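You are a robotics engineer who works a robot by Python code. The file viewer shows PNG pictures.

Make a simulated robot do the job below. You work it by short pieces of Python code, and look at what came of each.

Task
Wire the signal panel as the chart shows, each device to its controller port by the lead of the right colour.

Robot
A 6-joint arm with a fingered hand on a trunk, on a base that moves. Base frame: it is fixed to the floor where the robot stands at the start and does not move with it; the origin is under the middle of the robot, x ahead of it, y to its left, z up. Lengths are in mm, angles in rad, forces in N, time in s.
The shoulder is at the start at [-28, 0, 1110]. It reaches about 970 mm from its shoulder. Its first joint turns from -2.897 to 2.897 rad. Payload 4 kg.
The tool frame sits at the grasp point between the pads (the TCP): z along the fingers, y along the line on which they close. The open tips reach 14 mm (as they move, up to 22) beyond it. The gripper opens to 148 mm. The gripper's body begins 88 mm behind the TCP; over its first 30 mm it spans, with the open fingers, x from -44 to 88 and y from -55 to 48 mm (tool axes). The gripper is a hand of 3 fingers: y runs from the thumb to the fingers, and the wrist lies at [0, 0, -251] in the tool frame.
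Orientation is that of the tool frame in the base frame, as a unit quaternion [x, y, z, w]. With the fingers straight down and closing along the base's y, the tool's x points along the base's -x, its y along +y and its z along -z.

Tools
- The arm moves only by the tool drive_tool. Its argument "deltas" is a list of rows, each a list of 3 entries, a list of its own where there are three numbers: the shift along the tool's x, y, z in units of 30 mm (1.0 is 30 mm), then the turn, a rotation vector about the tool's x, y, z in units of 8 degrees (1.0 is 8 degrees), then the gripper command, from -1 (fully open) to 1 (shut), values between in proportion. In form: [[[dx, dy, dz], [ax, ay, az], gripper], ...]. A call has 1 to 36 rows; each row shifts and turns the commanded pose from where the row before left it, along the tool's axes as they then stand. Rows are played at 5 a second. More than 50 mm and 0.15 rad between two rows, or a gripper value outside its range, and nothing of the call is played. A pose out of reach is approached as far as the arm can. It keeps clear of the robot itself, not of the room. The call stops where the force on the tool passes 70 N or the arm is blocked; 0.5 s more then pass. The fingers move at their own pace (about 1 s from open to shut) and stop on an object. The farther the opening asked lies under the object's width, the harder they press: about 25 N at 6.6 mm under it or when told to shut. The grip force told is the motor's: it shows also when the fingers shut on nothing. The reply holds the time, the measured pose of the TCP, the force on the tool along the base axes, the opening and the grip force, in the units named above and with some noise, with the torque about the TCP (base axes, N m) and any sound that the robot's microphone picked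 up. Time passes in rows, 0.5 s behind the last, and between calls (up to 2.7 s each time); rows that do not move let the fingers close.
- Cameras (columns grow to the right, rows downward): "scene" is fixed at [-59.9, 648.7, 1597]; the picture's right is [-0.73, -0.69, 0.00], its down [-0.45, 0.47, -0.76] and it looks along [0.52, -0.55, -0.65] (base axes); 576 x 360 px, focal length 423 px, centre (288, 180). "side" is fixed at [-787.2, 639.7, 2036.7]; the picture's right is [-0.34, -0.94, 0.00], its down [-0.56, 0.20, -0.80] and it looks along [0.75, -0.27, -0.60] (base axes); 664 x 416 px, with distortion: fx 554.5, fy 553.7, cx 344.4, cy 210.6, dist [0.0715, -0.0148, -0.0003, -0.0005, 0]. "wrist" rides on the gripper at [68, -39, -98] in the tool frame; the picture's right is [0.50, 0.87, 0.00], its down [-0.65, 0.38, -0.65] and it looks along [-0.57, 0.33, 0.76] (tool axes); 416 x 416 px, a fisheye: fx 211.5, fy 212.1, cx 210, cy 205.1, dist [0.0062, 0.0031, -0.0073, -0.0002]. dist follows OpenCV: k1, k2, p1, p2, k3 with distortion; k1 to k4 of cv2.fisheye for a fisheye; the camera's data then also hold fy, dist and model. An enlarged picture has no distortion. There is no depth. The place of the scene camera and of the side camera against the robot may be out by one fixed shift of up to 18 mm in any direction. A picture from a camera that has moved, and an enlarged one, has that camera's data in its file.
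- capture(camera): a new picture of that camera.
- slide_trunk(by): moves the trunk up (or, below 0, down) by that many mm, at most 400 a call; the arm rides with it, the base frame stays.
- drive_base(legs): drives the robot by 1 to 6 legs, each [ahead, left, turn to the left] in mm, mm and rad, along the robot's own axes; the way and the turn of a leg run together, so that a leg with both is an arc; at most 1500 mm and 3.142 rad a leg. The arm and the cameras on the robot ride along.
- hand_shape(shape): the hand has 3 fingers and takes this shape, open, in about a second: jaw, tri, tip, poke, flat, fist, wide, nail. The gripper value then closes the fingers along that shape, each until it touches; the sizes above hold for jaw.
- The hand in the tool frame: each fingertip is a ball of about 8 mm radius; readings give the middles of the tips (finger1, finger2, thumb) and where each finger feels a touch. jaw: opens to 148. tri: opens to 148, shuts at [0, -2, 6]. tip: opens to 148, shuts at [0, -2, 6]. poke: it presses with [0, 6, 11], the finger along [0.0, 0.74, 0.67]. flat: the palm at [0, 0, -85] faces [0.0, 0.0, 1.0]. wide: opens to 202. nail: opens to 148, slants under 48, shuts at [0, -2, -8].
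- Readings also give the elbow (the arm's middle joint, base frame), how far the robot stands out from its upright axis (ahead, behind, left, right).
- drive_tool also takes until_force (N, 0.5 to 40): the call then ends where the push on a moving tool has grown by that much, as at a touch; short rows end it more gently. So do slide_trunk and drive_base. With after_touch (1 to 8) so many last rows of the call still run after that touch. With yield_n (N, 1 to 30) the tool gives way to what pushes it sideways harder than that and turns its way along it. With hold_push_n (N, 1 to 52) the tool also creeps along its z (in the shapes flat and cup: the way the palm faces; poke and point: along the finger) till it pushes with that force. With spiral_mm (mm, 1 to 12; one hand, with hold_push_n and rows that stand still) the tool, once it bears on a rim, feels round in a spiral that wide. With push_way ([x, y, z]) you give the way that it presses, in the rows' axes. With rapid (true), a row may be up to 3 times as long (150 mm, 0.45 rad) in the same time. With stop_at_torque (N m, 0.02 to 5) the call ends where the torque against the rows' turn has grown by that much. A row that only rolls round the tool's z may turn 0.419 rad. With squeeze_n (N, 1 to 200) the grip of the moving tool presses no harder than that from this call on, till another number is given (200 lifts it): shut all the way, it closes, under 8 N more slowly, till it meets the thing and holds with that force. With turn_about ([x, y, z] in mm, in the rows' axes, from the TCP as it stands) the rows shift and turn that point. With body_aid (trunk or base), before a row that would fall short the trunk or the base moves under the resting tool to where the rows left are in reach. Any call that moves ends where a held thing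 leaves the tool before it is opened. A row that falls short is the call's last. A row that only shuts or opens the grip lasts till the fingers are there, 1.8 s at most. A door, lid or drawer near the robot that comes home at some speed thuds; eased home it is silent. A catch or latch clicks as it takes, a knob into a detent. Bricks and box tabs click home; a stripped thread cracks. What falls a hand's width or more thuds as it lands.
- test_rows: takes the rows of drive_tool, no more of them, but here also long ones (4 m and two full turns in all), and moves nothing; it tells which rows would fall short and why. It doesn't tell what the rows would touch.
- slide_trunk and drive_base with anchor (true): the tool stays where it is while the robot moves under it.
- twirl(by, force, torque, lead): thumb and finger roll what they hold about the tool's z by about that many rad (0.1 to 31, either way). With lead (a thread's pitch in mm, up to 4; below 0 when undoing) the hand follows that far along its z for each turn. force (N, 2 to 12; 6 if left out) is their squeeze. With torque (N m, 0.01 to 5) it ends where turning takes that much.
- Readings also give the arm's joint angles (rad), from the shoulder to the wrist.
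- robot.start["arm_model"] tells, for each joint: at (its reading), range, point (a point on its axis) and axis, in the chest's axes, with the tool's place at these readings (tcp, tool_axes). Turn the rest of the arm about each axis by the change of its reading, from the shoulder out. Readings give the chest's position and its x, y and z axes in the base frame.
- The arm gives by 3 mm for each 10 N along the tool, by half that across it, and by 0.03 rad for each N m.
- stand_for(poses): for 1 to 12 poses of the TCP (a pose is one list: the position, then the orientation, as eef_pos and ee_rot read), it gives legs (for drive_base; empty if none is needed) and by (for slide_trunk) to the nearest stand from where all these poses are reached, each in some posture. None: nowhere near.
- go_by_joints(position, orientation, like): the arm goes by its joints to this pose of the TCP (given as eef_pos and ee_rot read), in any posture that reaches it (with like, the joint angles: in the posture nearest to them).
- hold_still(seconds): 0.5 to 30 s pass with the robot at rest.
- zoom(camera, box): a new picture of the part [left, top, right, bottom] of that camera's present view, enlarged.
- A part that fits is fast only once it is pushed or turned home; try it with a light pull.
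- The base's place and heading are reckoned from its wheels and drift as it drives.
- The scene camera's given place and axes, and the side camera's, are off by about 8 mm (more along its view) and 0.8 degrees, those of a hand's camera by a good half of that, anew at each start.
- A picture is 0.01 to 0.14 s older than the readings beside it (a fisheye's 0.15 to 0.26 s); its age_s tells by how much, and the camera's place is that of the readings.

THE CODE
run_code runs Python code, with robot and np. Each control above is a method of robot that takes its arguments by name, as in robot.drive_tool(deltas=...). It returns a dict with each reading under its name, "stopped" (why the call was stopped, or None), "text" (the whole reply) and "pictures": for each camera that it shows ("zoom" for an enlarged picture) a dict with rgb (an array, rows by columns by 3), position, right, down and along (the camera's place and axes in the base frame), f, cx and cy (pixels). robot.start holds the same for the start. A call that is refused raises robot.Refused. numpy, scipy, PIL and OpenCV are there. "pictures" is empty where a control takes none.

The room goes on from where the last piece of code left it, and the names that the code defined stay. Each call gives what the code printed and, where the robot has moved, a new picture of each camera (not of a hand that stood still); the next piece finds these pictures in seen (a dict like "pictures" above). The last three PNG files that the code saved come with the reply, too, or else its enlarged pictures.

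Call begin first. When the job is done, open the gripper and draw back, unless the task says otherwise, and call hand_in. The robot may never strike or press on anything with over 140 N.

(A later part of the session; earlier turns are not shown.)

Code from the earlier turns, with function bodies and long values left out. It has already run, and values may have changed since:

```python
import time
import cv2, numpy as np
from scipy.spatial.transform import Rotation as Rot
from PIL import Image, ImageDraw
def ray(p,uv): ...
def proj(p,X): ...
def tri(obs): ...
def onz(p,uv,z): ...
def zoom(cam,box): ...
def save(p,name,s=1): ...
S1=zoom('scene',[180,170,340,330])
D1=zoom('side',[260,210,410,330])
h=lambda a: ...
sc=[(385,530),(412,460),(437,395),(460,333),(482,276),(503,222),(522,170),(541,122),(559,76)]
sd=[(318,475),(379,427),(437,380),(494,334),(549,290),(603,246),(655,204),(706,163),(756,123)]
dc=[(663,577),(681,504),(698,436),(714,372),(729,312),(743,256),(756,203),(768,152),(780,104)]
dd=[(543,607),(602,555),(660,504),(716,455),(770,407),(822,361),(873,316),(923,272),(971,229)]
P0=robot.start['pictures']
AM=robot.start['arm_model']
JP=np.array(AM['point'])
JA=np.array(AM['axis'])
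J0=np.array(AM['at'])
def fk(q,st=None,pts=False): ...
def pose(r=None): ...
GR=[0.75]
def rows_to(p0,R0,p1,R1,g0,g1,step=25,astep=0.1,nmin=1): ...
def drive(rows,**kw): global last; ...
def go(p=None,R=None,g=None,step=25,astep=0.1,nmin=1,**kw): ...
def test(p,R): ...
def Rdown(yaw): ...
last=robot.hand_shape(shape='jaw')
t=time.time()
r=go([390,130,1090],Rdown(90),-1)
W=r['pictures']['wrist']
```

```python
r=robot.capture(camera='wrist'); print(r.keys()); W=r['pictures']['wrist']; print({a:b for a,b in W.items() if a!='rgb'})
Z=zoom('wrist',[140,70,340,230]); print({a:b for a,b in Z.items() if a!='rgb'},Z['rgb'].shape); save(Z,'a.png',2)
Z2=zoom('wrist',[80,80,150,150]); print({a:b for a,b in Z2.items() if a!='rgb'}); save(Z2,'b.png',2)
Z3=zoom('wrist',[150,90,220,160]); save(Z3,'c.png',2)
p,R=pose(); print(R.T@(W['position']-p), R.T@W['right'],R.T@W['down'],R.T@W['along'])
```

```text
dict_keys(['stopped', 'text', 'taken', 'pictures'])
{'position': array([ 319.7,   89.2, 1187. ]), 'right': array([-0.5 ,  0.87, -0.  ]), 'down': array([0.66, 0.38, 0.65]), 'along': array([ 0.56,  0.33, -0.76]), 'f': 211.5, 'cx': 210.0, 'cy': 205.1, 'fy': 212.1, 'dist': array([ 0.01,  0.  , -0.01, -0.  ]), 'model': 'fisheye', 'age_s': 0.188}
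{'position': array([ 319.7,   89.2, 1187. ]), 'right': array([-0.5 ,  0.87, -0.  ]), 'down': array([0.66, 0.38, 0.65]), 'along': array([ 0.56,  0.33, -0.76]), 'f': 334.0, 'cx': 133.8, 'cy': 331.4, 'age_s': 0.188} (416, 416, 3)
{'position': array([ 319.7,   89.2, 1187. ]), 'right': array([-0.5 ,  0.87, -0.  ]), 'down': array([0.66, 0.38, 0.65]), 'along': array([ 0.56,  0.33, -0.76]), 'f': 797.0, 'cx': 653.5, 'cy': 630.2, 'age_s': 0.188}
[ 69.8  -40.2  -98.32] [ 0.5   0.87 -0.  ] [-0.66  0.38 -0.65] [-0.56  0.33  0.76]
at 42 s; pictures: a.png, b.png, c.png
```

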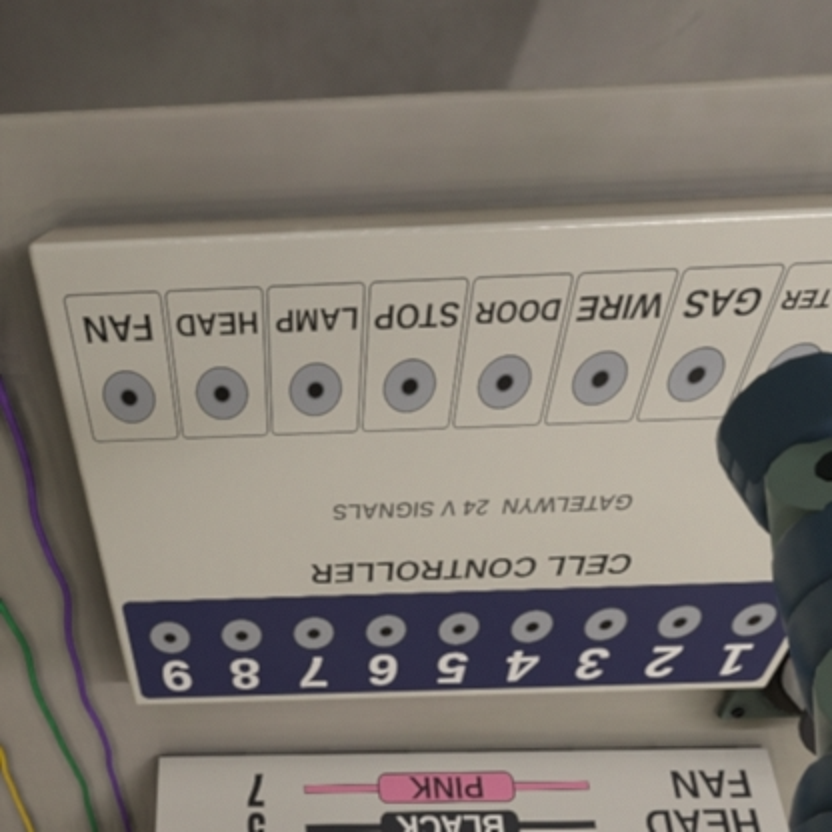

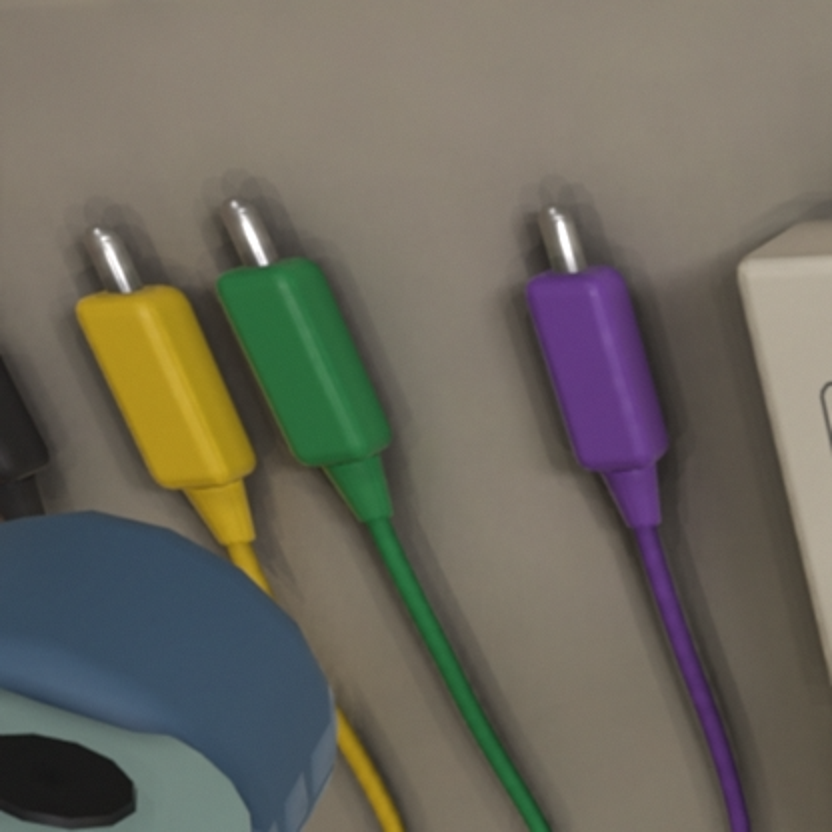

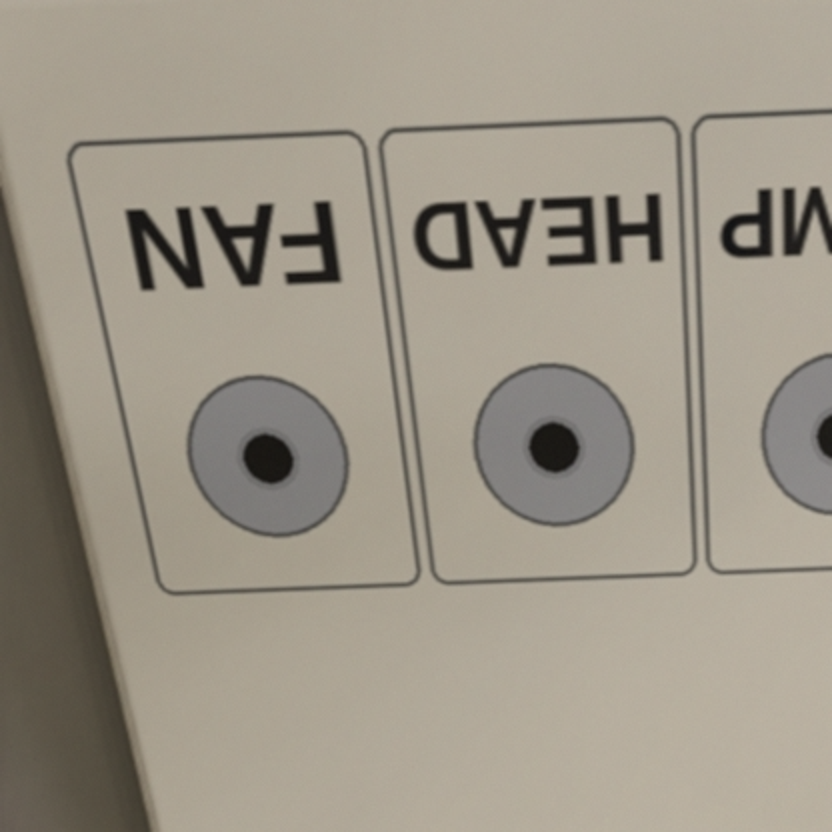

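```python
NAMES=['1','2','3','4','5','6','7','8','9','LASER','WATER','GAS','WIRE','DOOR','STOP','LAMP','HEAD','FAN']
SK={}
for n,a,b in zip(NAMES,sc+dc,sd+dd): SK[n]=tri([(S1,h(a)),(D1,h(b))])[0]
def cap(cam='wrist'):
    return robot.capture(camera=cam)['pictures'][cam]
def zoom_at(cam,W,X,size=70):
    u,v=proj(W,X); H,Wd=W['rgb'].shape[:2]
    sx=size*Wd/H if cam!='wrist' else size
    l=min(max(u-sx/2,0),Wd-sx); t=min(max(v-size/2,0),H-size)
    return zoom(cam,[l,t,l+sx,t+size])
def find_holes(Z):
    g=cv2.cvtColor(Z['rgb'],cv2.COLOR_RGB2GRAY).astype(float)
    g=cv2.GaussianBlur(g,(0,0),0.8)
    out=[]
    ref=np.percentile(g,90)
    m=(g<0.3*ref).astype(np.uint8)
    n,lab,st,ce=cv2.connectedComponentsWithStats(m)
    for i in range(1,n):
        if st[i,4]<25 or st[i,4]>6000: continue
        x,y,w,hh,a=st[i]
        if x<2 or y<2 or x+w>g.shape[1]-2 or y+hh>g.shape[0]-2: continue
        cs,_=cv2.findContours((lab==i).astype(np.uint8),cv2.RETR_EXTERNAL,cv2.CHAIN_APPROX_NONE)
        if len(cs[0])<8: continue
        e=cv2.fitEllipse(cs[0]); ar=np.pi/4*(e[1][0]+1)*(e[1][1]+1)
        if not 0.88<a/ar<1.1 or e[1][0]/e[1][1]<0.35: continue
        # ring must be uniformly grey
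        mk=np.zeros(g.shape,np.uint8); cv2.ellipse(mk,(e[0],(e[1][0]*2.6,e[1][1]*2.6),e[2]),1,-1); cv2.ellipse(mk,(e[0],(e[1][0]*1.7+2,e[1][1]*1.7+2),e[2]),0,-1)
        vals=g[mk>0]
        if len(vals)<10 or vals.std()/vals.mean()>0.08: continue
        out.append((np.array(ce[i]),np.array(e[1])))
    return out
OBS=[]
def survey():
    W=cap(); got=[]
    for n in NAMES:
        uv=proj(W,SK[n])
        if np.hypot(uv[0]-208,uv[1]-208)>190: continue
        Z=zoom_at('wrist',W,SK[n])
        best=None
        for c,e in find_holes(Z):
            X=onz(Z,c,SK[n][2]); d=np.linalg.norm(X-SK[n])
            if d<17 and (best is None or d<best[0]): best=(d,c,X)
        if best:
            OBS.append((n,{a:b for a,b in Z.items() if a!='rgb'},best[1],pose())); got.append((n,(best[2]-SK[n])[:2].round(1)))
    return got
t=time.time(); print(survey()); print(time.time()-t)
```

```text
[('1', array([4.3, 4.5])), ('2', array([-0.6,  2.7])), ('3', array([-1. ,  2.9])), ('4', array([-2.6,  5.4])), ('5', array([-3.5,  7.3])), ('6', array([-4.6,  9.2])), ('7', array([-6.3, 11.7])), ('8', array([-7.2, 13.7])), ('9', array([ 10. , -12.9])), ('STOP', array([13.7, -8.9])), ('LAMP', array([12.9, -7.6])), ('HEAD', array([11.6, -5.9])), ('FAN', array([11.1, -4.9]))]
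7.254548788070679
at 42 s; pictures: 073_zoom.png, 074_zoom.png, 075_zoom.png
```

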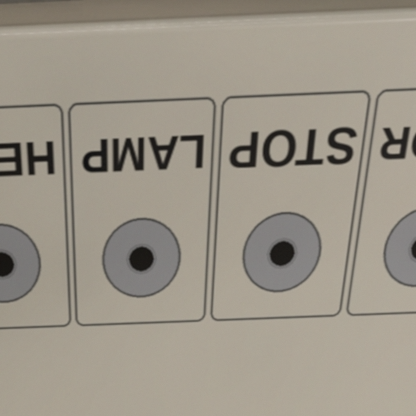

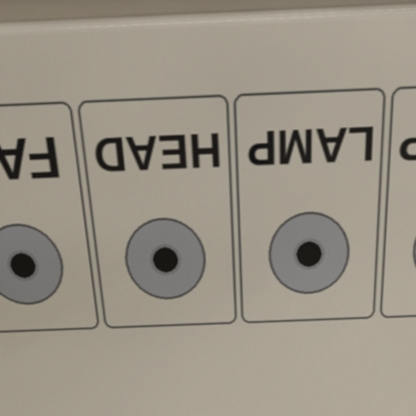

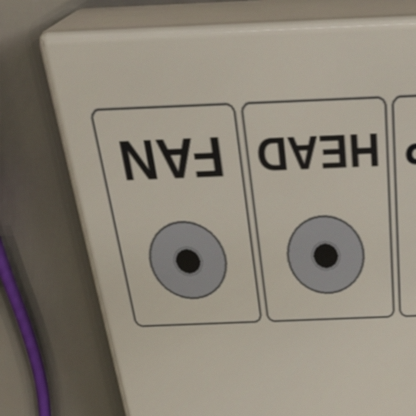

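```python
px={'FAN':(128,397),'HEAD':(221,393),'LAMP':(315,390),'STOP':(409,386),'DOOR':(505,383),'WIRE':(600,379),'GAS':(696,374),'9':(170,637),'8':(241,635),'7':(314,633),'6':(386,631),'5':(459,629),'4':(532,627),'3':(606,624),'2':(680,622),'1':(754,620)}
ZA=Z
for z in [930,940,950,960]:
    a=onz(ZA,h(px['FAN']),z);b=onz(ZA,h(px['GAS']),z);c=onz(ZA,h(px['9']),z);d=onz(ZA,h(px['1']),z)
    print(z,a,c,np.linalg.norm(a-b)/6,np.linalg.norm(c-d)/8,np.linalg.norm(a-c))
r=go([330,270,1060],Rdown(90),-1)
ZB=zoom('wrist',[60,50,300,260]); save(ZB,'a.png',2)
```

```text
930 [422.86  87.29 930.  ] [520.65 149.38 930.  ] 35.203452384428545 35.20832066430655 115.8378350564741
940 [418.85  87.36 940.  ] [512.83 147.04 940.  ] 33.83366824495662 33.838347097602025 111.33052629941288
950 [414.84  87.44 950.  ] [505.01 144.7  950.  ] 32.463884105484695 32.46837353089748 106.82321754235156
960 [410.82  87.51 960.  ] [497.2  142.36 960.  ] 31.094099966012763 31.09839996419295 102.31590878529039
at 43 s; pictures: scene, wrist, side, a.png
```

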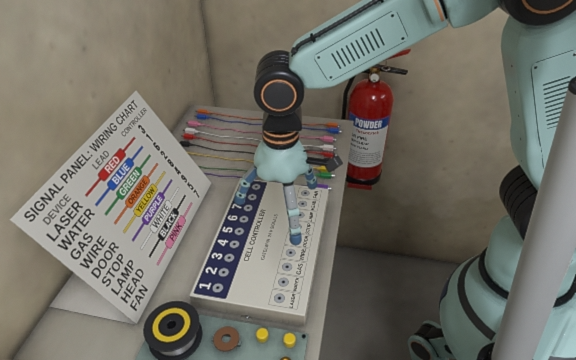

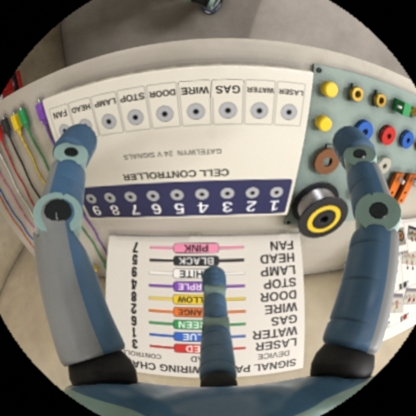

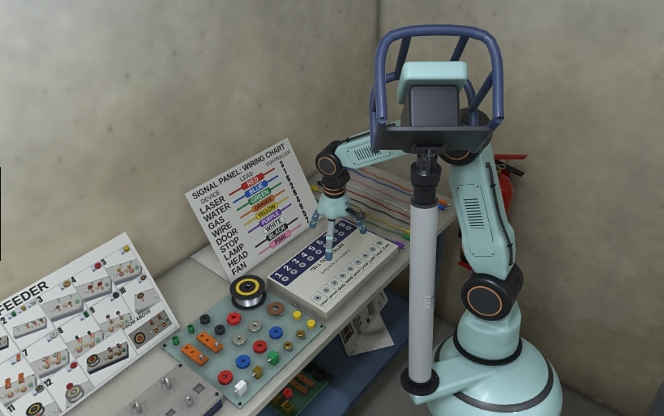

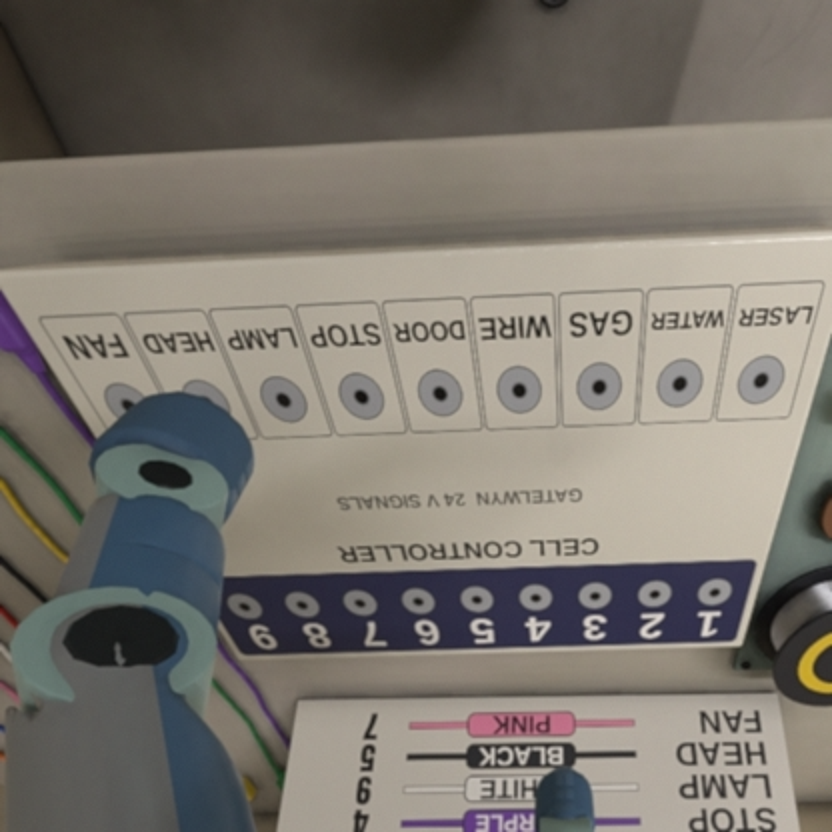

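```python
pb={'LAMP':(283,400),'STOP':(361,396),'DOOR':(440,393),'WIRE':(519,390),'GAS':(599,387),'9':(245,606),'5':(477,599),'1':(714,592)}
T={}
for n in pb:
    T[n],e=tri([(ZA,h(px[n])),(ZB,h(pb[n]))]); print(n,T[n],e)
dv=(T['9']-T['1'])/8
for i in range(9):
    SK[str(i+1)]=T['1']+dv*i; SK[NAMES[9+i]]=T['DOOR']+dv*(i-4)
OBS=[]
print(survey())
def Rt(yaw,axis=None,ang=0):
    R=Rdown(yaw)
    if axis is not None: R=Rot.from_rotvec(np.array(axis,float)/np.linalg.norm(axis)*np.deg2rad(ang)).as_matrix()@R
    return R
U=np.array([0.845,0.534,0]);U/=np.linalg.norm(U);V=np.array([-U[1],U[0],0]);Zv=np.array([0,0,1.])
for p,R in [([420,190,1030],Rt(90,V,25)),([400,200,1050],Rt(20)),([360,300,1050],Rt(150))]:
    print(test(p,R)[:100])
    r=go(p,R); print(r['eef_pos'],r['joint angles']); print(survey())
save(cap(),'a.png')
```

```text
LAMP [390.84 152.06 907.28] [0.25, 0.25]
STOP [370.3  184.33 907.02] [0.36, 0.36]
DOOR [349.7  216.93 907.79] [0.42, 0.42]
WIRE [329.45 249.03 907.79] [0.31, 0.31]
GAS [309.04 281.25 907.45] [0.01, 0.01]
9 [537.84 154.46 907.48] [0.36, 0.36]
5 [456.02 283.84 907.8 ] [0.58, 0.58]
1 [374.15 411.04 909.39] [0.52, 0.52]
[('1', array([-0.4,  0.4])), ('2', array([-0.5,  0.6])), ('3', array([-0.6,  0.7])), ('4', array([-0.5,  0.9])), ('5', array([-0.5,  0.8])), ('6', array([-0.3,  0.7])), ('7', array([-0.2,  0.4])), ('8', array([0.2, 0.2])), ('9', array([ 0.5, -0.2])), ('LASER', array([ 0.5, -0.2])), ('WATER', array([0.3, 0. ])), ('GAS', array([0.1, 0.1])), ('WIRE', array([-0.1,  0.1])), ('DOOR', array([-0.1,  0. ])), ('STOP', array([-0.1, -0.2])), ('LAMP', array([-0.2, -0.7]))]
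every row is in reach
fingertips at the last pose, as now bent (base frame): [[350.0, 232.0, 1040.0]
[420.4, 188.4, 1028.9] [-0.445, 0.548, 0.0, 1.356, -0.101, 1.538, -1.093]
[('2', array([ 2.4, -1.5])), ('3', array([ 2.3, -1.2])), ('4', array([ 2.3, -0.8])), ('5', array([ 2.3, -0.7])), ('6', array([ 2.5, -0.4])), ('7', array([ 2.6, -0.5])), ('8', array([ 2.8, -0.4])), ('9', array([ 3.1, -0.6])), ('WIRE', array([ 3.3, -2. ])), ('DOOR', array([ 3.2, -2. ])), ('STOP', array([ 3.1, -2. ])), ('LAMP', array([ 3.2, -2. ])), ('HEAD', array([ 3.3, -2.2])), ('FAN', array([ 3.4, -2.5]))]
every row is in reach
fingertips at the last pose, as now bent (base frame): [[414.0, 283.0, 1043.0]
[399.7, 199.9, 1050.5] [-0.475, 0.208, 0.0, 1.789, -0.087, 1.018, 0.162]
[('3', array([ 5.9, -1.9])), ('4', array([ 5.9, -1.9])), ('5', array([ 5.8, -2.2])), ('6', array([ 6. , -2.5])), ('7', array([ 6.2, -2.9])), ('8', array([ 6.6, -3.6])), ('9', array([ 6.8, -4.4])), ('WIRE', array([ 5.8, -2.6])), ('DOOR', array([ 5.6, -3. ])), ('STOP', array([ 5.6, -3.6])), ('LAMP', array([ 5.7, -4.3])), ('HEAD', array([ 5.6, -5.2])), ('FAN', array([ 6. , -6.2]))]
every row is in reach
fingertips at the last pose, as now bent (base frame): [[290.0, 261.0, 1044.0]
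[361.2, 302.7, 1050.2] [-0.702, 0.274, 0.0, 1.714, -0.106, 1.049, -1.864]
[('1', array([-3.3, -0.6])), ('2', array([-2.6, -0. ])), ('3', array([-1.9,  0.4])), ('4', array([-1.1,  0.8])), ('5', array([-0.3,  1.1])), ('6', array([0.6, 1.3])), ('7', array([1.5, 1.4])), ('GAS', array([-0.1, -3.4])), ('WIRE', array([ 0.5, -3.1])), ('DOOR', array([ 1.2, -2.9])), ('STOP', array([ 2. , -2.7]))]
at 53 s; pictures: scene, wrist, side, a.png
```

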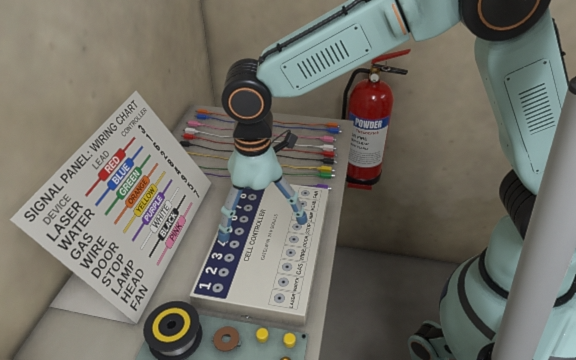

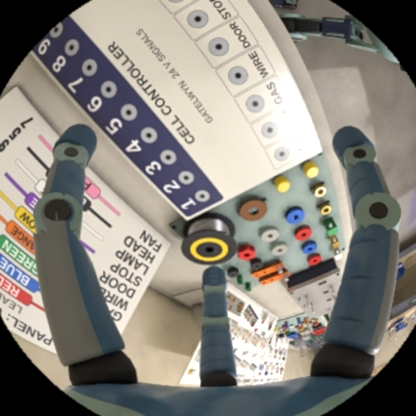

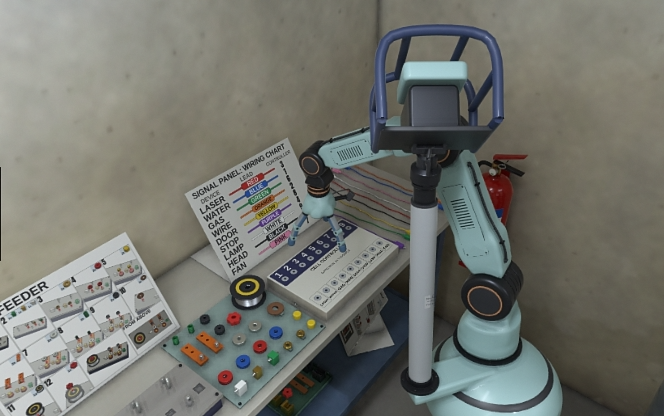

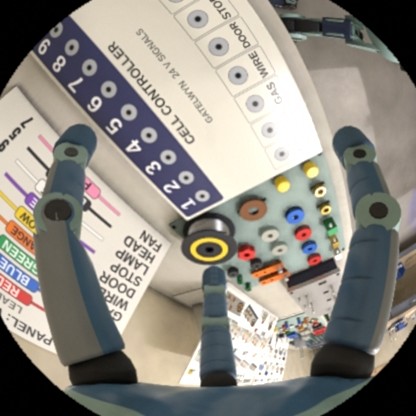

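```python
for p,R in [([400,230,990],Rt(90,U,25)),([400,200,980],Rt(90,V,30)),([420,200,1000],Rt(-30)),([400,200,1000],Rt(60,U,-25))]:
    tx=test(p,R); print(tx[:60])
    if not tx.startswith('every row'): continue
    r=go(p,R); r=go(); print(r['eef_pos'],r['joint angles']); print(len(survey()))
from scipy.optimize import least_squares
CAL=np.zeros(6)
def fix(Z,cal=None):
    cal=CAL if cal is None else cal
    M=np.column_stack([Z['right'],Z['down'],Z['along']])
    Uu,_,Vt=np.linalg.svd(M); M=Uu@Vt
    Z=dict(Z); Z['position']=Z['position']+M@cal[:3]
    M=M@Rot.from_rotvec(cal[3:6]).as_matrix()
    Z['right'],Z['down'],Z['along']=M.T
    return Z
def grid(x):
    c=x[:3];a=x[3];pit=x[4];gap=x[5]
    u=np.array([np.cos(a),np.sin(a),0]);v=np.array([-u[1],u[0],0])
    G={}
    for i in range(9):
        G[str(i+1)]=c+u*gap/2+v*(4-i)*pit+v*x[6]; G[NAMES[9+i]]=c-u*gap/2+v*(4-i)*pit
    return G
def res(x):
    G=grid(x[6:]); out=[]
    for n,Z,c,_ in OBS:
        Zf=fix(Z,x[:6]); d=np.linalg.norm(G[n]-Zf['position'])
        out+=list((proj(Zf,G[n])-c)*d/Z['f'])
    return np.array(out)
x0=np.r_[np.zeros(6),(SK['5']+SK['DOOR'])/2,0.563,38,125,0]
s=least_squares(res,x0,loss='soft_l1',f_scale=0.3)
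print(s.x[:3],s.x[3:6]*57.3,s.x[6:9],np.rad2deg(s.x[9]),s.x[10:]); rr=res(s.x).reshape(-1,2); print(np.sqrt((rr**2).mean()),np.abs(rr).max(),len(rr))
cov=np.linalg.inv(s.jac.T@s.jac)*(rr**2).mean(); print(np.sqrt(np.diag(cov)))
keys=[tuple(o[3][0]) for o in OBS]
for k in dict.fromkeys(keys):
    m=np.array([kk==k for kk in keys]); print(np.array(k),m.sum(),rr[m].mean(0),rr[m].std(0))
```

```text
every row is in reach
fingertips at the last pose, as now be
[398.4, 229.8, 989.1] [-0.29, 0.379, 0.0, 1.772, 0.452, 1.023, -1.555]
15
every row is in reach
fingertips at the last pose, as now be
[401.3, 199.2, 979.7] [-0.478, 0.635, 0.0, 1.381, -0.106, 1.517, -1.038]
12
every row is in reach
fingertips at the last pose, as now be
[419.8, 199.8, 1000.6] [-0.44, 0.311, 0.0, 1.784, -0.072, 0.92, 0.997]
12
every row is in reach
fingertips at the last pose, as now be
[400.0, 200.7, 999.1] [-0.691, 0.321, 0.0, 1.881, -0.642, 0.997, 0.045]
11
[-2.08 -6.77  3.57] [-0.17 -0.27  0.27] [404.4  246.36 898.48] 32.090987898807256 [ 38.82 127.81  -0.18]
1.2629473439122485 5.414138592402889 104
[1.27 1.31 0.94 0.01 0.01 0.   0.41 0.43 0.92 0.   0.25 0.97 0.63]
[ 329.3  270.4 1061.8] 16 [-0.22  0.22] [0.72 0.45]
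[ 420.4  188.4 1028.9] 14 [0.79 1.23] [0.28 0.37]
[ 399.7  199.9 1050.5] 13 [-0.89 -1.98] [0.83 0.89]
[ 361.2  302.7 1050.2] 11 [ 1.05 -0.91] [1.93 2.07]
[398.4 229.8 989.1] 15 [0.27 0.38] [0.71 0.65]
[401.3 199.2 979.7] 12 [-2.23 -0.34] [0.49 0.37]
[ 419.8  199.8 1000.6] 12 [0.48 0.17] [0.5  0.22]
[400.  200.7 999.1] 11 [-0.05 -0.37] [0.57 0.42]
at 68 s; pictures: scene, wrist, side, 225_zoom.png, 226_zoom.png, 227_zoom.png
```

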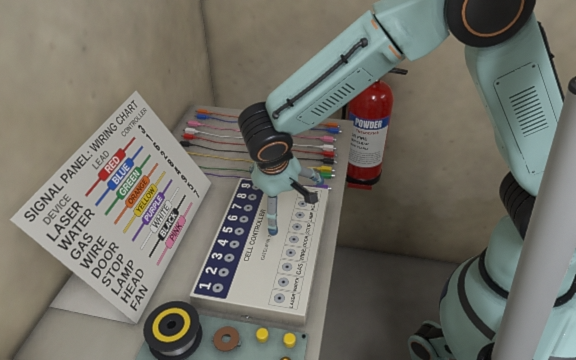

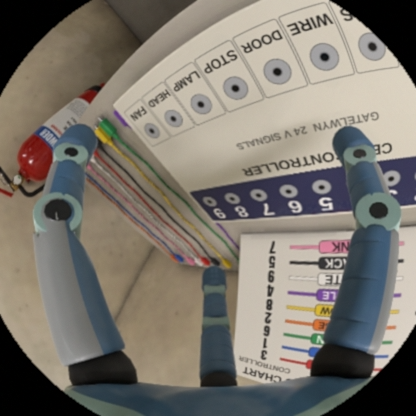

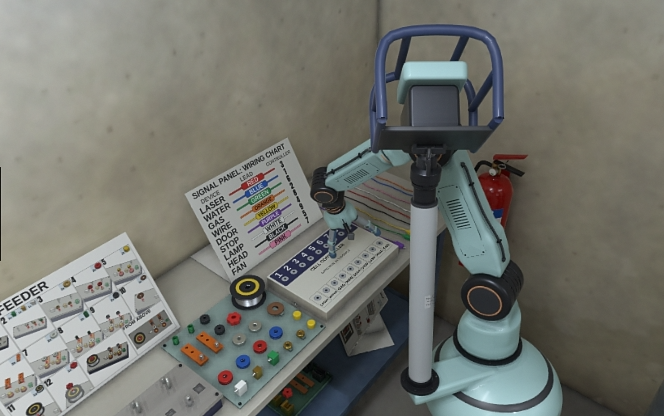

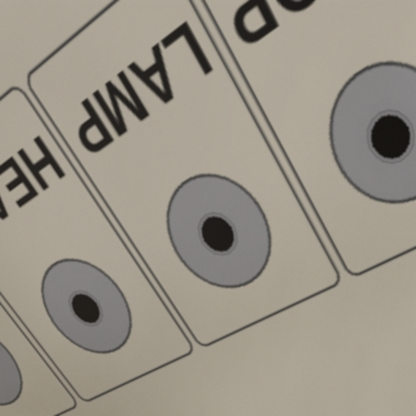

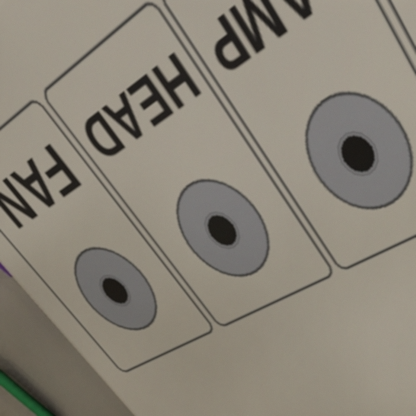

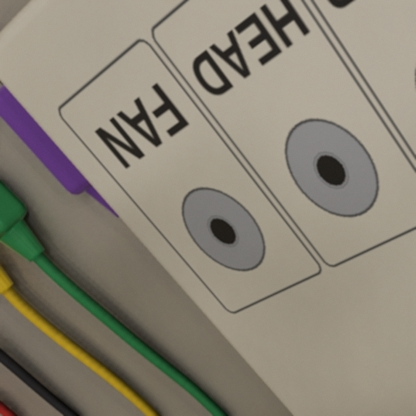

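```python
OBS_old=OBS; OBS=[]
def still(s=0.6):
    global last
    last=robot.hold_still(seconds=s); return last
for p,R in [([400,200,1000],Rt(60,U,-25)),([420,200,1000],Rt(-30)),([400,200,1020],Rt(30)),([400,200,980],Rt(90,V,30)),([400,230,990],Rt(90,U,25)),([360,300,1000],Rt(150)),([350,280,990],Rt(90)),([420,150,990],Rt(90)),([400,200,1060],Rt(90))]:
    tx=test(p,R)
    if not tx.startswith('every row'): print(tx[:100]); continue
    r=go(p,R); a=np.array(r['eef_pos']); r=still(1.0); print(a,r['eef_pos'],len(survey()))
def fitall():
    global s
    s=least_squares(res,x0,loss='soft_l1',f_scale=0.3)
    print(s.x[:3],s.x[3:6]*57.3,s.x[6:9],np.rad2deg(s.x[9]),s.x[10:]); rr=res(s.x).reshape(-1,2); print(np.sqrt((rr**2).mean()),np.abs(rr).max(),len(rr))
    keys=[tuple(o[3][0]) for o in OBS]
    for k in dict.fromkeys(keys):
        m=np.array([kk==k for kk in keys]); print(np.array(k),m.sum(),rr[m].mean(0),rr[m].std(0))
fitall()
save(cap(),'a.png')
```

```text
[ 400.1  200.6 1001.6] [400.0, 200.6, 1001.5] 11
[419.2 198.  999.3] [419.2, 198.3, 999.2] 12
[ 398.9  200.4 1020.3] [399.0, 200.5, 1020.5] 12
[402.7 200.3 979.2] [402.7, 200.4, 979.2] 13
[398.8 229.3 989.7] [398.8, 229.4, 989.6] 15
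[ 360.1  301.6 1002.4] [360.3, 301.4, 1002.5] 9
[350.3 279.2 989.4] [350.3, 279.5, 989.5] 15
[419.1 149.8 989.4] [418.9, 150.2, 989.5] 13
[ 399.9  199.8 1060.6] [400.2, 199.5, 1060.3] 18
[-3.45 -5.92  6.57] [ 0.23  0.22 -0.22] [403.16 245.92 899.88] 32.592920611975906 [ 38.17 125.47   0.05]
0.6368222081729573 2.7431746825483647 118
[ 400.   200.6 1001.5] 11 [ 0.2  -0.35] [0.24 0.24]
[419.2 198.3 999.2] 12 [0.04 0.59] [0.27 0.32]
[ 399.   200.5 1020.5] 12 [-0.52 -0.37] [0.31 0.26]
[402.7 200.4 979.2] 13 [0.61 0.24] [0.33 0.15]
[398.8 229.4 989.6] 15 [ 0.88 -0.27] [0.38 0.16]
[ 360.3  301.4 1002.5] 9 [-0.15 -1.8 ] [0.28 0.54]
[350.3 279.5 989.5] 15 [0.36 0.04] [0.5  0.23]
[418.9 150.2 989.5] 13 [-0.76  0.26] [0.28 0.17]
[ 400.2  199.5 1060.3] 18 [-0.51  0.15] [0.35 0.17]
at 96 s; pictures: scene, wrist, side, a.png
```

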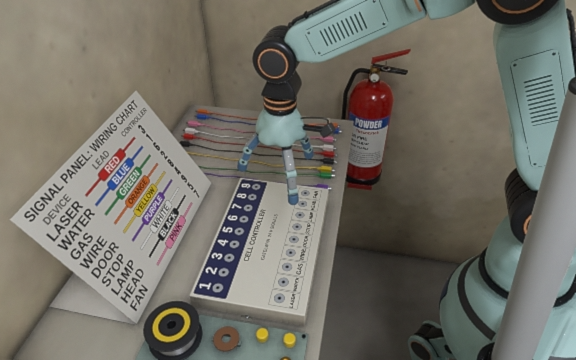

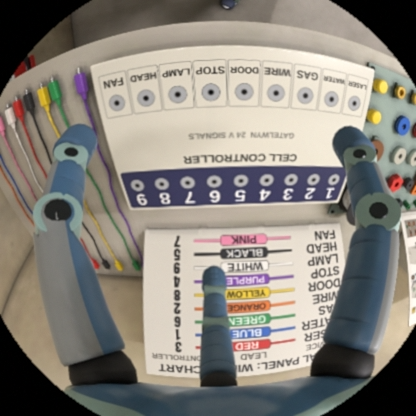

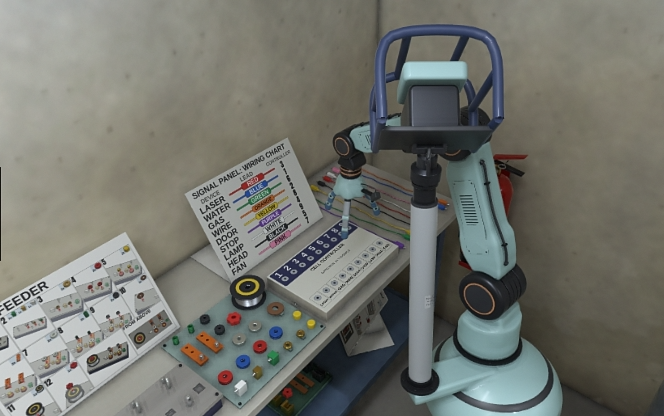

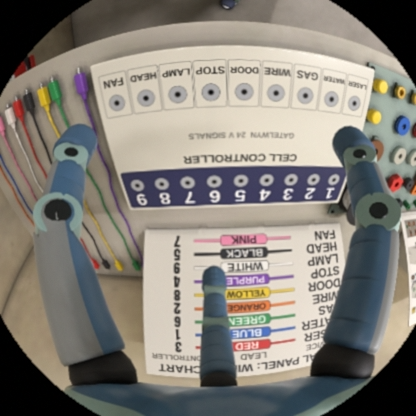

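```python
keys=[tuple(o[3][0]) for o in OBS]
G=grid(s.x[6:])
for k in dict.fromkeys(keys):
    ob=[o for o,kk in zip(OBS,keys) if kk==k]
    p,R=ob[0][3]; Z=ob[0][1]
    def rs(x):
        out=[]
        for n,Z,c,_ in ob:
            Zf=fix(Z,x[:6]); d=np.linalg.norm(G[n]-Zf['position']); out+=list((proj(Zf,G[n])-c)*d/Z['f'])
        return np.array(out)
    ss=least_squares(rs,s.x[:6])
    print(R.T@(Z['position']-p),(R.T@Z['along'])*100,np.std([o[1]['position'] for o in ob],axis=0),'|',ss.x[:3],ss.x[3:]*57.3,round(np.sqrt((ss.fun**2).mean()),3))
def res2(x):
    G=grid(x[6:13]); out=[]
    for n,Z,c,_ in OBS:
        Zf=fix(Z,x[:6]); d=np.linalg.norm(G[n]-Zf['position'])
        X=G[n].copy(); X[2]+=x[14]*(X[0]-400)+x[15]*(X[1]-250)
        Zf['f']=Zf['f']*(1+x[13])
        out+=list((proj(Zf,X)-c)*d/Z['f'])
    return np.array(out)
s2=least_squares(res2,np.r_[s.x,0,0,0]); print(s2.x[:13],s2.x[13:]*100,np.sqrt((s2.fun**2).mean()))
```

```text
[ 68.29 -41.35 -97.53] [-56.7   32.7   75.61] [0. 0. 0.] | [-4.63 -6.32  6.7 ] [0.25 0.49 0.02] 0.042
[ 67.74 -39.41 -97.56] [-56.76  32.61  75.59] [0. 0. 0.] | [-3.98 -5.59  5.9 ] [ 0.12  0.32 -0.1 ] 0.178
[ 67.18 -38.71 -97.39] [-56.74  32.57  75.63] [0. 0. 0.] | [-5.21 -6.09  6.22] [ 0.22  0.49 -0.15] 0.051
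[ 69.45 -40.74 -96.67] [-56.8   32.5   75.61] [0. 0. 0.] | [-3.53 -5.86  6.34] [ 0.19  0.36 -0.18] 0.027
[ 68.14 -40.7  -98.08] [-56.59  32.84  75.63] [0. 0. 0.] | [-3.78 -5.61  6.28] [ 0.33  0.46 -0.12] 0.052
[ 68.99 -38.07 -96.9 ] [-56.51  32.92  75.65] [0. 0. 0.] | [-4.38 -7.22  5.73] [ 0.2   0.42 -0.09] 0.028
[ 69.88 -41.41 -97.51] [-56.48  32.75  75.74] [0. 0. 0.] | [-4.68 -6.2   6.83] [ 0.15  0.55 -0.09] 0.043
[ 68.1  -40.74 -96.84] [-56.73  32.63  75.6 ] [0. 0. 0.] | [-5.25 -5.65  6.48] [ 0.25  0.45 -0.11] 0.062
[ 69.22 -40.55 -97.66] [-56.59  32.71  75.67] [0. 0. 0.] | [-4.99 -6.4   7.22] [ 0.15  0.44 -0.15] 0.064
[ -3.38  -6.42   5.42   0.     0.    -0.   403.09 246.24 899.32   0.57  38.22 125.86   0.11] [ 0.58  0.06 -0.36] 0.5849135160775616
at 96 s; pictures: none, as the robot has not moved
```

```python
print(last['ee_rot'],last['eef_pos'],last['joint angles'])
MC=np.mean([o[3][1].T@np.column_stack([o[1]['right'],o[1]['down'],o[1]['along']]) for o in OBS],axis=0)
Uu,_,Vt=np.linalg.svd(MC); MC=Uu@Vt; print(MC*100)
PC=np.array([68,-39.3,-98.])
def viatool(Z,ps,mode):
    p,R=ps; Z=dict(Z)
    M=np.column_stack([Z['right'],Z['down'],Z['along']])
    if mode==0: R=M@MC.T
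    Z['position']=p+R@PC
    Z['right'],Z['down'],Z['along']=(R@MC).T
    return Z
for mode in (0,1):
    def res3(x):
        G=grid(x[6:13]); out=[]
        for n,Z,c,ps in OBS:
            Zf=fix(viatool(Z,ps,mode),x[:6]); d=np.linalg.norm(G[n]-Zf['position'])
            out+=list((proj(Zf,G[n])-c)*d/Z['f'])
        return np.array(out)
    s3=least_squares(res3,s.x); print(s3.x[:3],s3.x[3:6]*57.3,s3.x[6:9],np.rad2deg(s3.x[9]),s3.x[10:],np.sqrt((s3.fun**2).mean()))
    rr=s3.fun.reshape(-1,2)
    for k in dict.fromkeys(keys):
        m=np.array([kk==k for kk in keys]); print(np.array(k),m.sum(),rr[m].mean(0),rr[m].std(0))
```

```text
[0.001, 1.0, 0.002, 0.0] [400.2, 199.5, 1060.3] [-0.466, 0.192, 0.0, 1.78, -0.072, 1.037, -1.07]
[[ 49.97 -65.52 -56.65]
 [ 86.62  37.8   32.69]
 [ -0.01 -65.41  75.64]]
[-3.2  -7.19  7.77] [0.18 0.14 0.04] [403.61 247.09 900.1 ] 32.33872037064946 [ 37.88 124.66   0.01] 0.6966183068641278
[ 400.   200.6 1001.5] 11 [-0.13 -0.81] [0.4  0.35]
[419.2 198.3 999.2] 12 [-0.6 -0.1] [0.61 0.52]
[ 399.   200.5 1020.5] 12 [0.5  0.76] [0.17 0.24]
[402.7 200.4 979.2] 13 [ 1.03 -0.12] [0.46 0.22]
[398.8 229.4 989.6] 15 [0.26 1.08] [0.17 0.18]
[ 360.3  301.4 1002.5] 9 [ 0.73 -0.52] [0.25 0.15]
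[350.3 279.5 989.5] 15 [-0.31 -0.77] [0.19 0.2 ]
[418.9 150.2 989.5] 13 [-1.04  0.54] [0.3  0.24]
[ 400.2  199.5 1060.3] 18 [-0.16 -0.24] [0.39 0.16]
[-3.14 -7.22  8.17] [0.19 0.1  0.12] [403.77 247.04 900.16] 32.24548849409888 [ 37.81 124.45   0.02] 0.7319307584741481
[ 400.   200.6 1001.5] 11 [-0.17 -0.9 ] [0.44 0.28]
[419.2 198.3 999.2] 12 [-0.73 -0.12] [0.64 0.55]
[ 399.   200.5 1020.5] 12 [0.47 0.83] [0.12 0.31]
[402.7 200.4 979.2] 13 [0.8  0.05] [0.34 0.27]
[398.8 229.4 989.6] 15 [0.46 1.28] [0.24 0.16]
[ 360.3  301.4 1002.5] 9 [ 0.72 -0.7 ] [0.24 0.09]
[350.3 279.5 989.5] 15 [-0.26 -0.77] [0.25 0.22]
[418.9 150.2 989.5] 13 [-1.09  0.46] [0.38 0.21]
[ 400.2  199.5 1060.3] 18 [-0.04 -0.34] [0.38 0.15]
at 96 s; pictures: none, as the robot has not moved
```

```python
CAL=np.r_[-3.9,-6.3,6.6,np.deg2rad([0.21,0.33,-0.12])]
xs=least_squares(lambda y:res(np.r_[CAL,y]),s.x[6:]).x; print(xs,np.rad2deg(xs[3]))
SK=grid(xs); ang=xs[3]; U=np.array([np.cos(ang),np.sin(ang),0]);V=np.array([-U[1],U[0],0])
O=xs[:3]*[1,1,0]
def T2B(u,v,z): return O+U*u+V*v+Zv*z
def B2T(X): X=np.array(X)-O; return np.array([X@U,X@V,X[2]])
def D2B(d): return U*d[0]+V*d[1]+Zv*d[2]
def B2D(d): return np.array([d@U,d@V,d[2]])
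for n in ['1','9','LASER','FAN']: print(n,SK[n],B2T(SK[n]))
def wcap(): return fix(cap('wrist'))
def wz(X,size=70,W=None):
    W=W or wcap()
    return fix(zoom_at('wrist',W,X,size))
go(T2B(-60,-230,960),Rdown(92.5)); still()
A1=wz(T2B(-95,-250,868),110); save(A1,'a.png',2)
go(T2B(-60,-320,960),Rdown(92.5)); still()
A2=wz(T2B(-95,-250,868),110); save(A2,'b.png',2)
```

```text
[403.09 246.14 899.38   0.57  38.22 125.72   0.05] 32.547397439737765
1 [373.79 408.89 899.38] [ 62.86 152.95 899.38]
9 [538.3  151.13 899.38] [  62.86 -152.84  899.38]
LASER [267.84 341.2  899.38] [-62.86 152.89 899.38]
FAN [432.35  83.44 899.38] [ -62.86 -152.89  899.38]
at 101 s; pictures: scene, wrist, side, a.png, b.png
```

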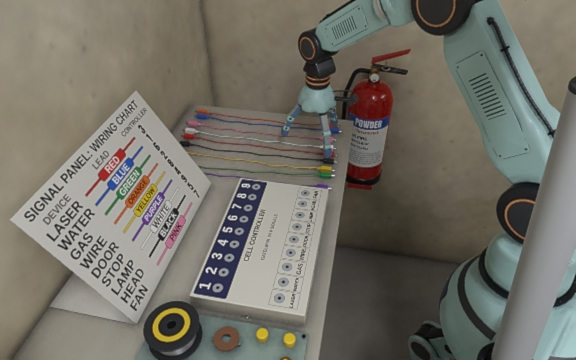

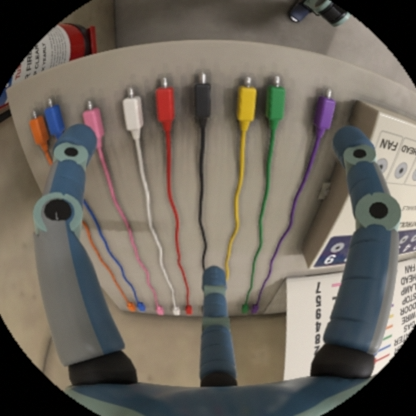

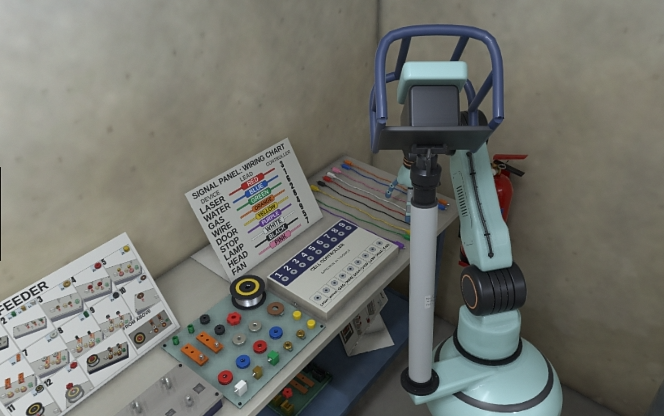

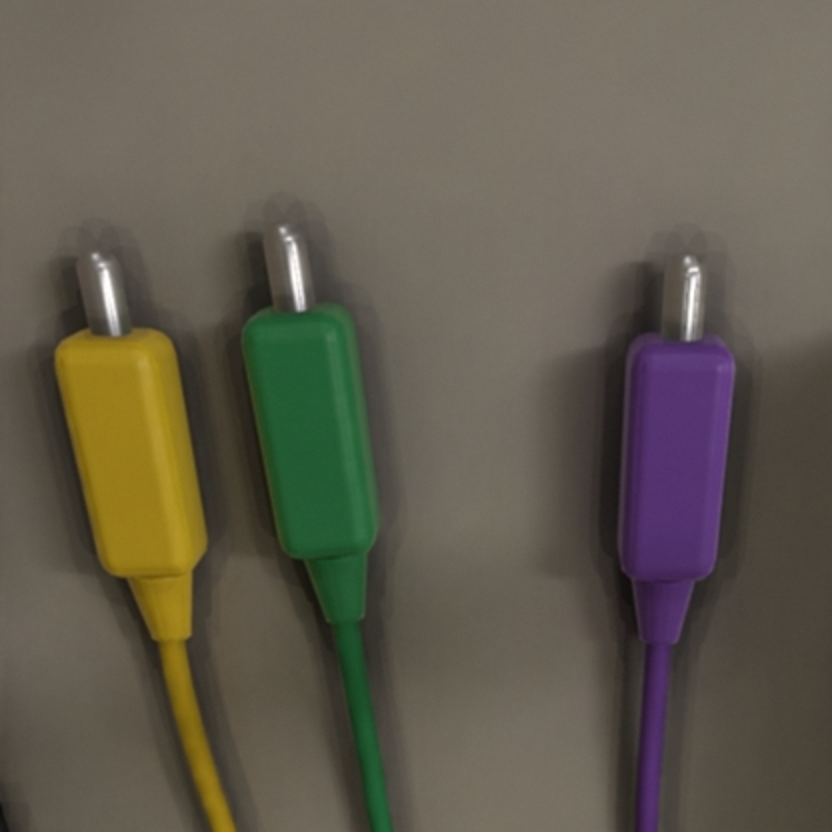

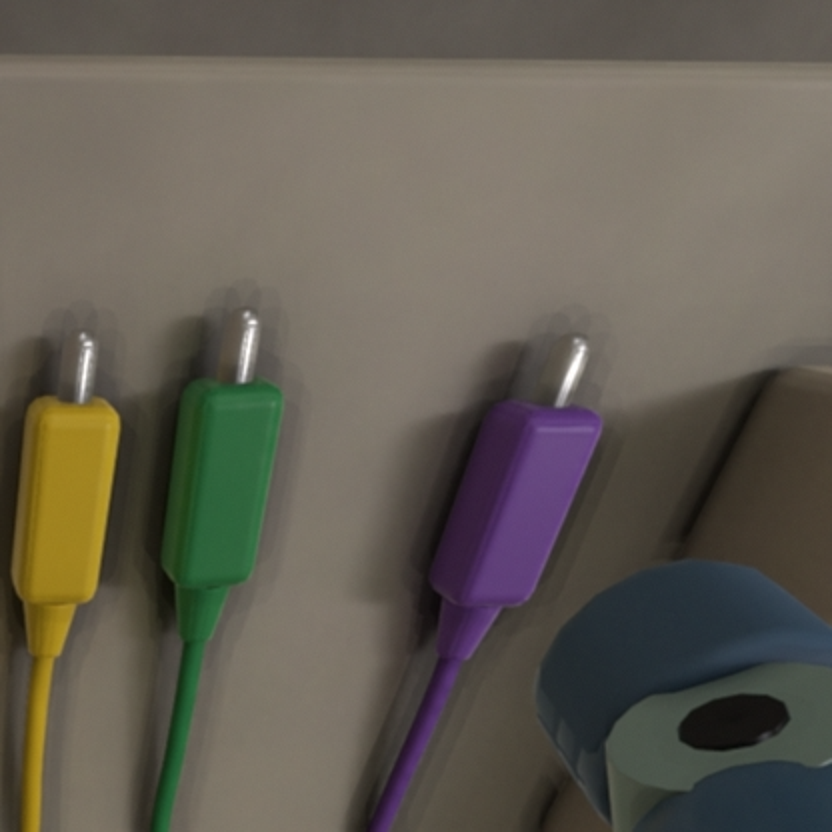

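```python
for n,a,b in [('p tip',(686,254),(577,335)),('p boot end',(657,643),(452,658)),('g tip',(284,223),(245,309)),('g boot end',(346,621),(194,641)),('y tip',(98,249),(83,331)),('y boot end',(172,639),(42,655))]:
    X,e=tri([(A1,h(a)),(A2,h(b))]); print(n,B2T(X),e)
for z in [866,870,874]:
    print(z,[B2T(onz(A1,h(q),z))[:2] for q in [(626,360),(735,360),(618,565),(715,565),(685,342),(665,580),(664,300),(705,300),(644,680),(668,680)]])
print('edge',B2T(onz(A2,h((400,58)),860)), 'box',B2T(onz(A2,h((775,370)),860)))
```

```text
p tip [-122.55 -216.9   867.07] [0.75, 0.75]
p boot end [ -72.83 -217.03  867.24] [0.85, 0.85]
g tip [-125.31 -268.28  865.08] [0.71, 0.71]
g boot end [ -75.26 -265.48  865.72] [0.93, 0.93]
y tip [-122.41 -292.74  864.95] [0.73, 0.73]
y boot end [ -72.08 -293.37  864.9 ] [0.83, 0.83]
866 [array([-111.42, -223.87]), array([-111.52, -209.12]), array([ -84.92, -223.62]), array([ -85.02, -209.05]), array([-113.55, -216.07]), array([ -82.8 , -216.39]), array([-118.24, -219.24]), array([-118.27, -213.85]), array([ -67.36, -218.58]), array([ -67.39, -214.73])]
870 [array([-112.05, -224.12]), array([-112.14, -209.7 ]), array([ -86.13, -223.88]), array([ -86.23, -209.63]), array([-114.13, -216.49]), array([ -84.06, -216.81]), array([-118.71, -219.6 ]), array([-118.75, -214.33]), array([ -68.95, -218.94]), array([ -68.98, -215.18])]
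874 [array([-112.67, -224.37]), array([-112.76, -210.27]), array([ -87.34, -224.13]), array([ -87.43, -210.2 ]), array([-114.7 , -216.91]), array([ -85.31, -217.23]), array([-119.19, -219.95]), array([-119.22, -214.8 ]), array([ -70.55, -219.31]), array([ -70.57, -215.64])]
edge [-152.62 -252.26  860.  ] box [-116.59 -178.12  860.  ]
at 101 s; pictures: none, as the robot has not moved
```

```python
# camera in tool frame
def toolcam(Z,ps=None):
    p,R=ps or pose(); Z=dict(Z)
    Z['position']=R.T@(Z['position']-p)
    for k in ('right','down','along'): Z[k]=R.T@Z[k]
    return Z
print(test(T2B(180,-350,1000),Rdown(92.5))[:80])
go(T2B(0,-350,1000)); go(T2B(200,-350,990),Rdown(92.5)); still()
W=wcap(); save(W,'a.png',2)
F1=wz(T2B(310,-350,866),170,W); save(F1,'b.png',2)
last=robot.hand_shape(shape='tip'); GR[0]=-1
r=drive([[[0,0,0],[0,0,0],0.7]]*5); print(r['fingertips'],r['grip_width'])
H1=toolcam(fix(zoom('wrist',[70,80,360,370]))); save(H1,'c.png',2)
```

```text
would fall short: row 5, 6 (row 5: the arm is stretched; short by 27.0 mm and 0.
[[15.8, 9.0, 5.8], [-16.1, 9.1, 5.8], [0.0, -18.9, 6.0]] 23.2
at 108 s; pictures: scene, wrist, side, a.png, b.png, c.png
```

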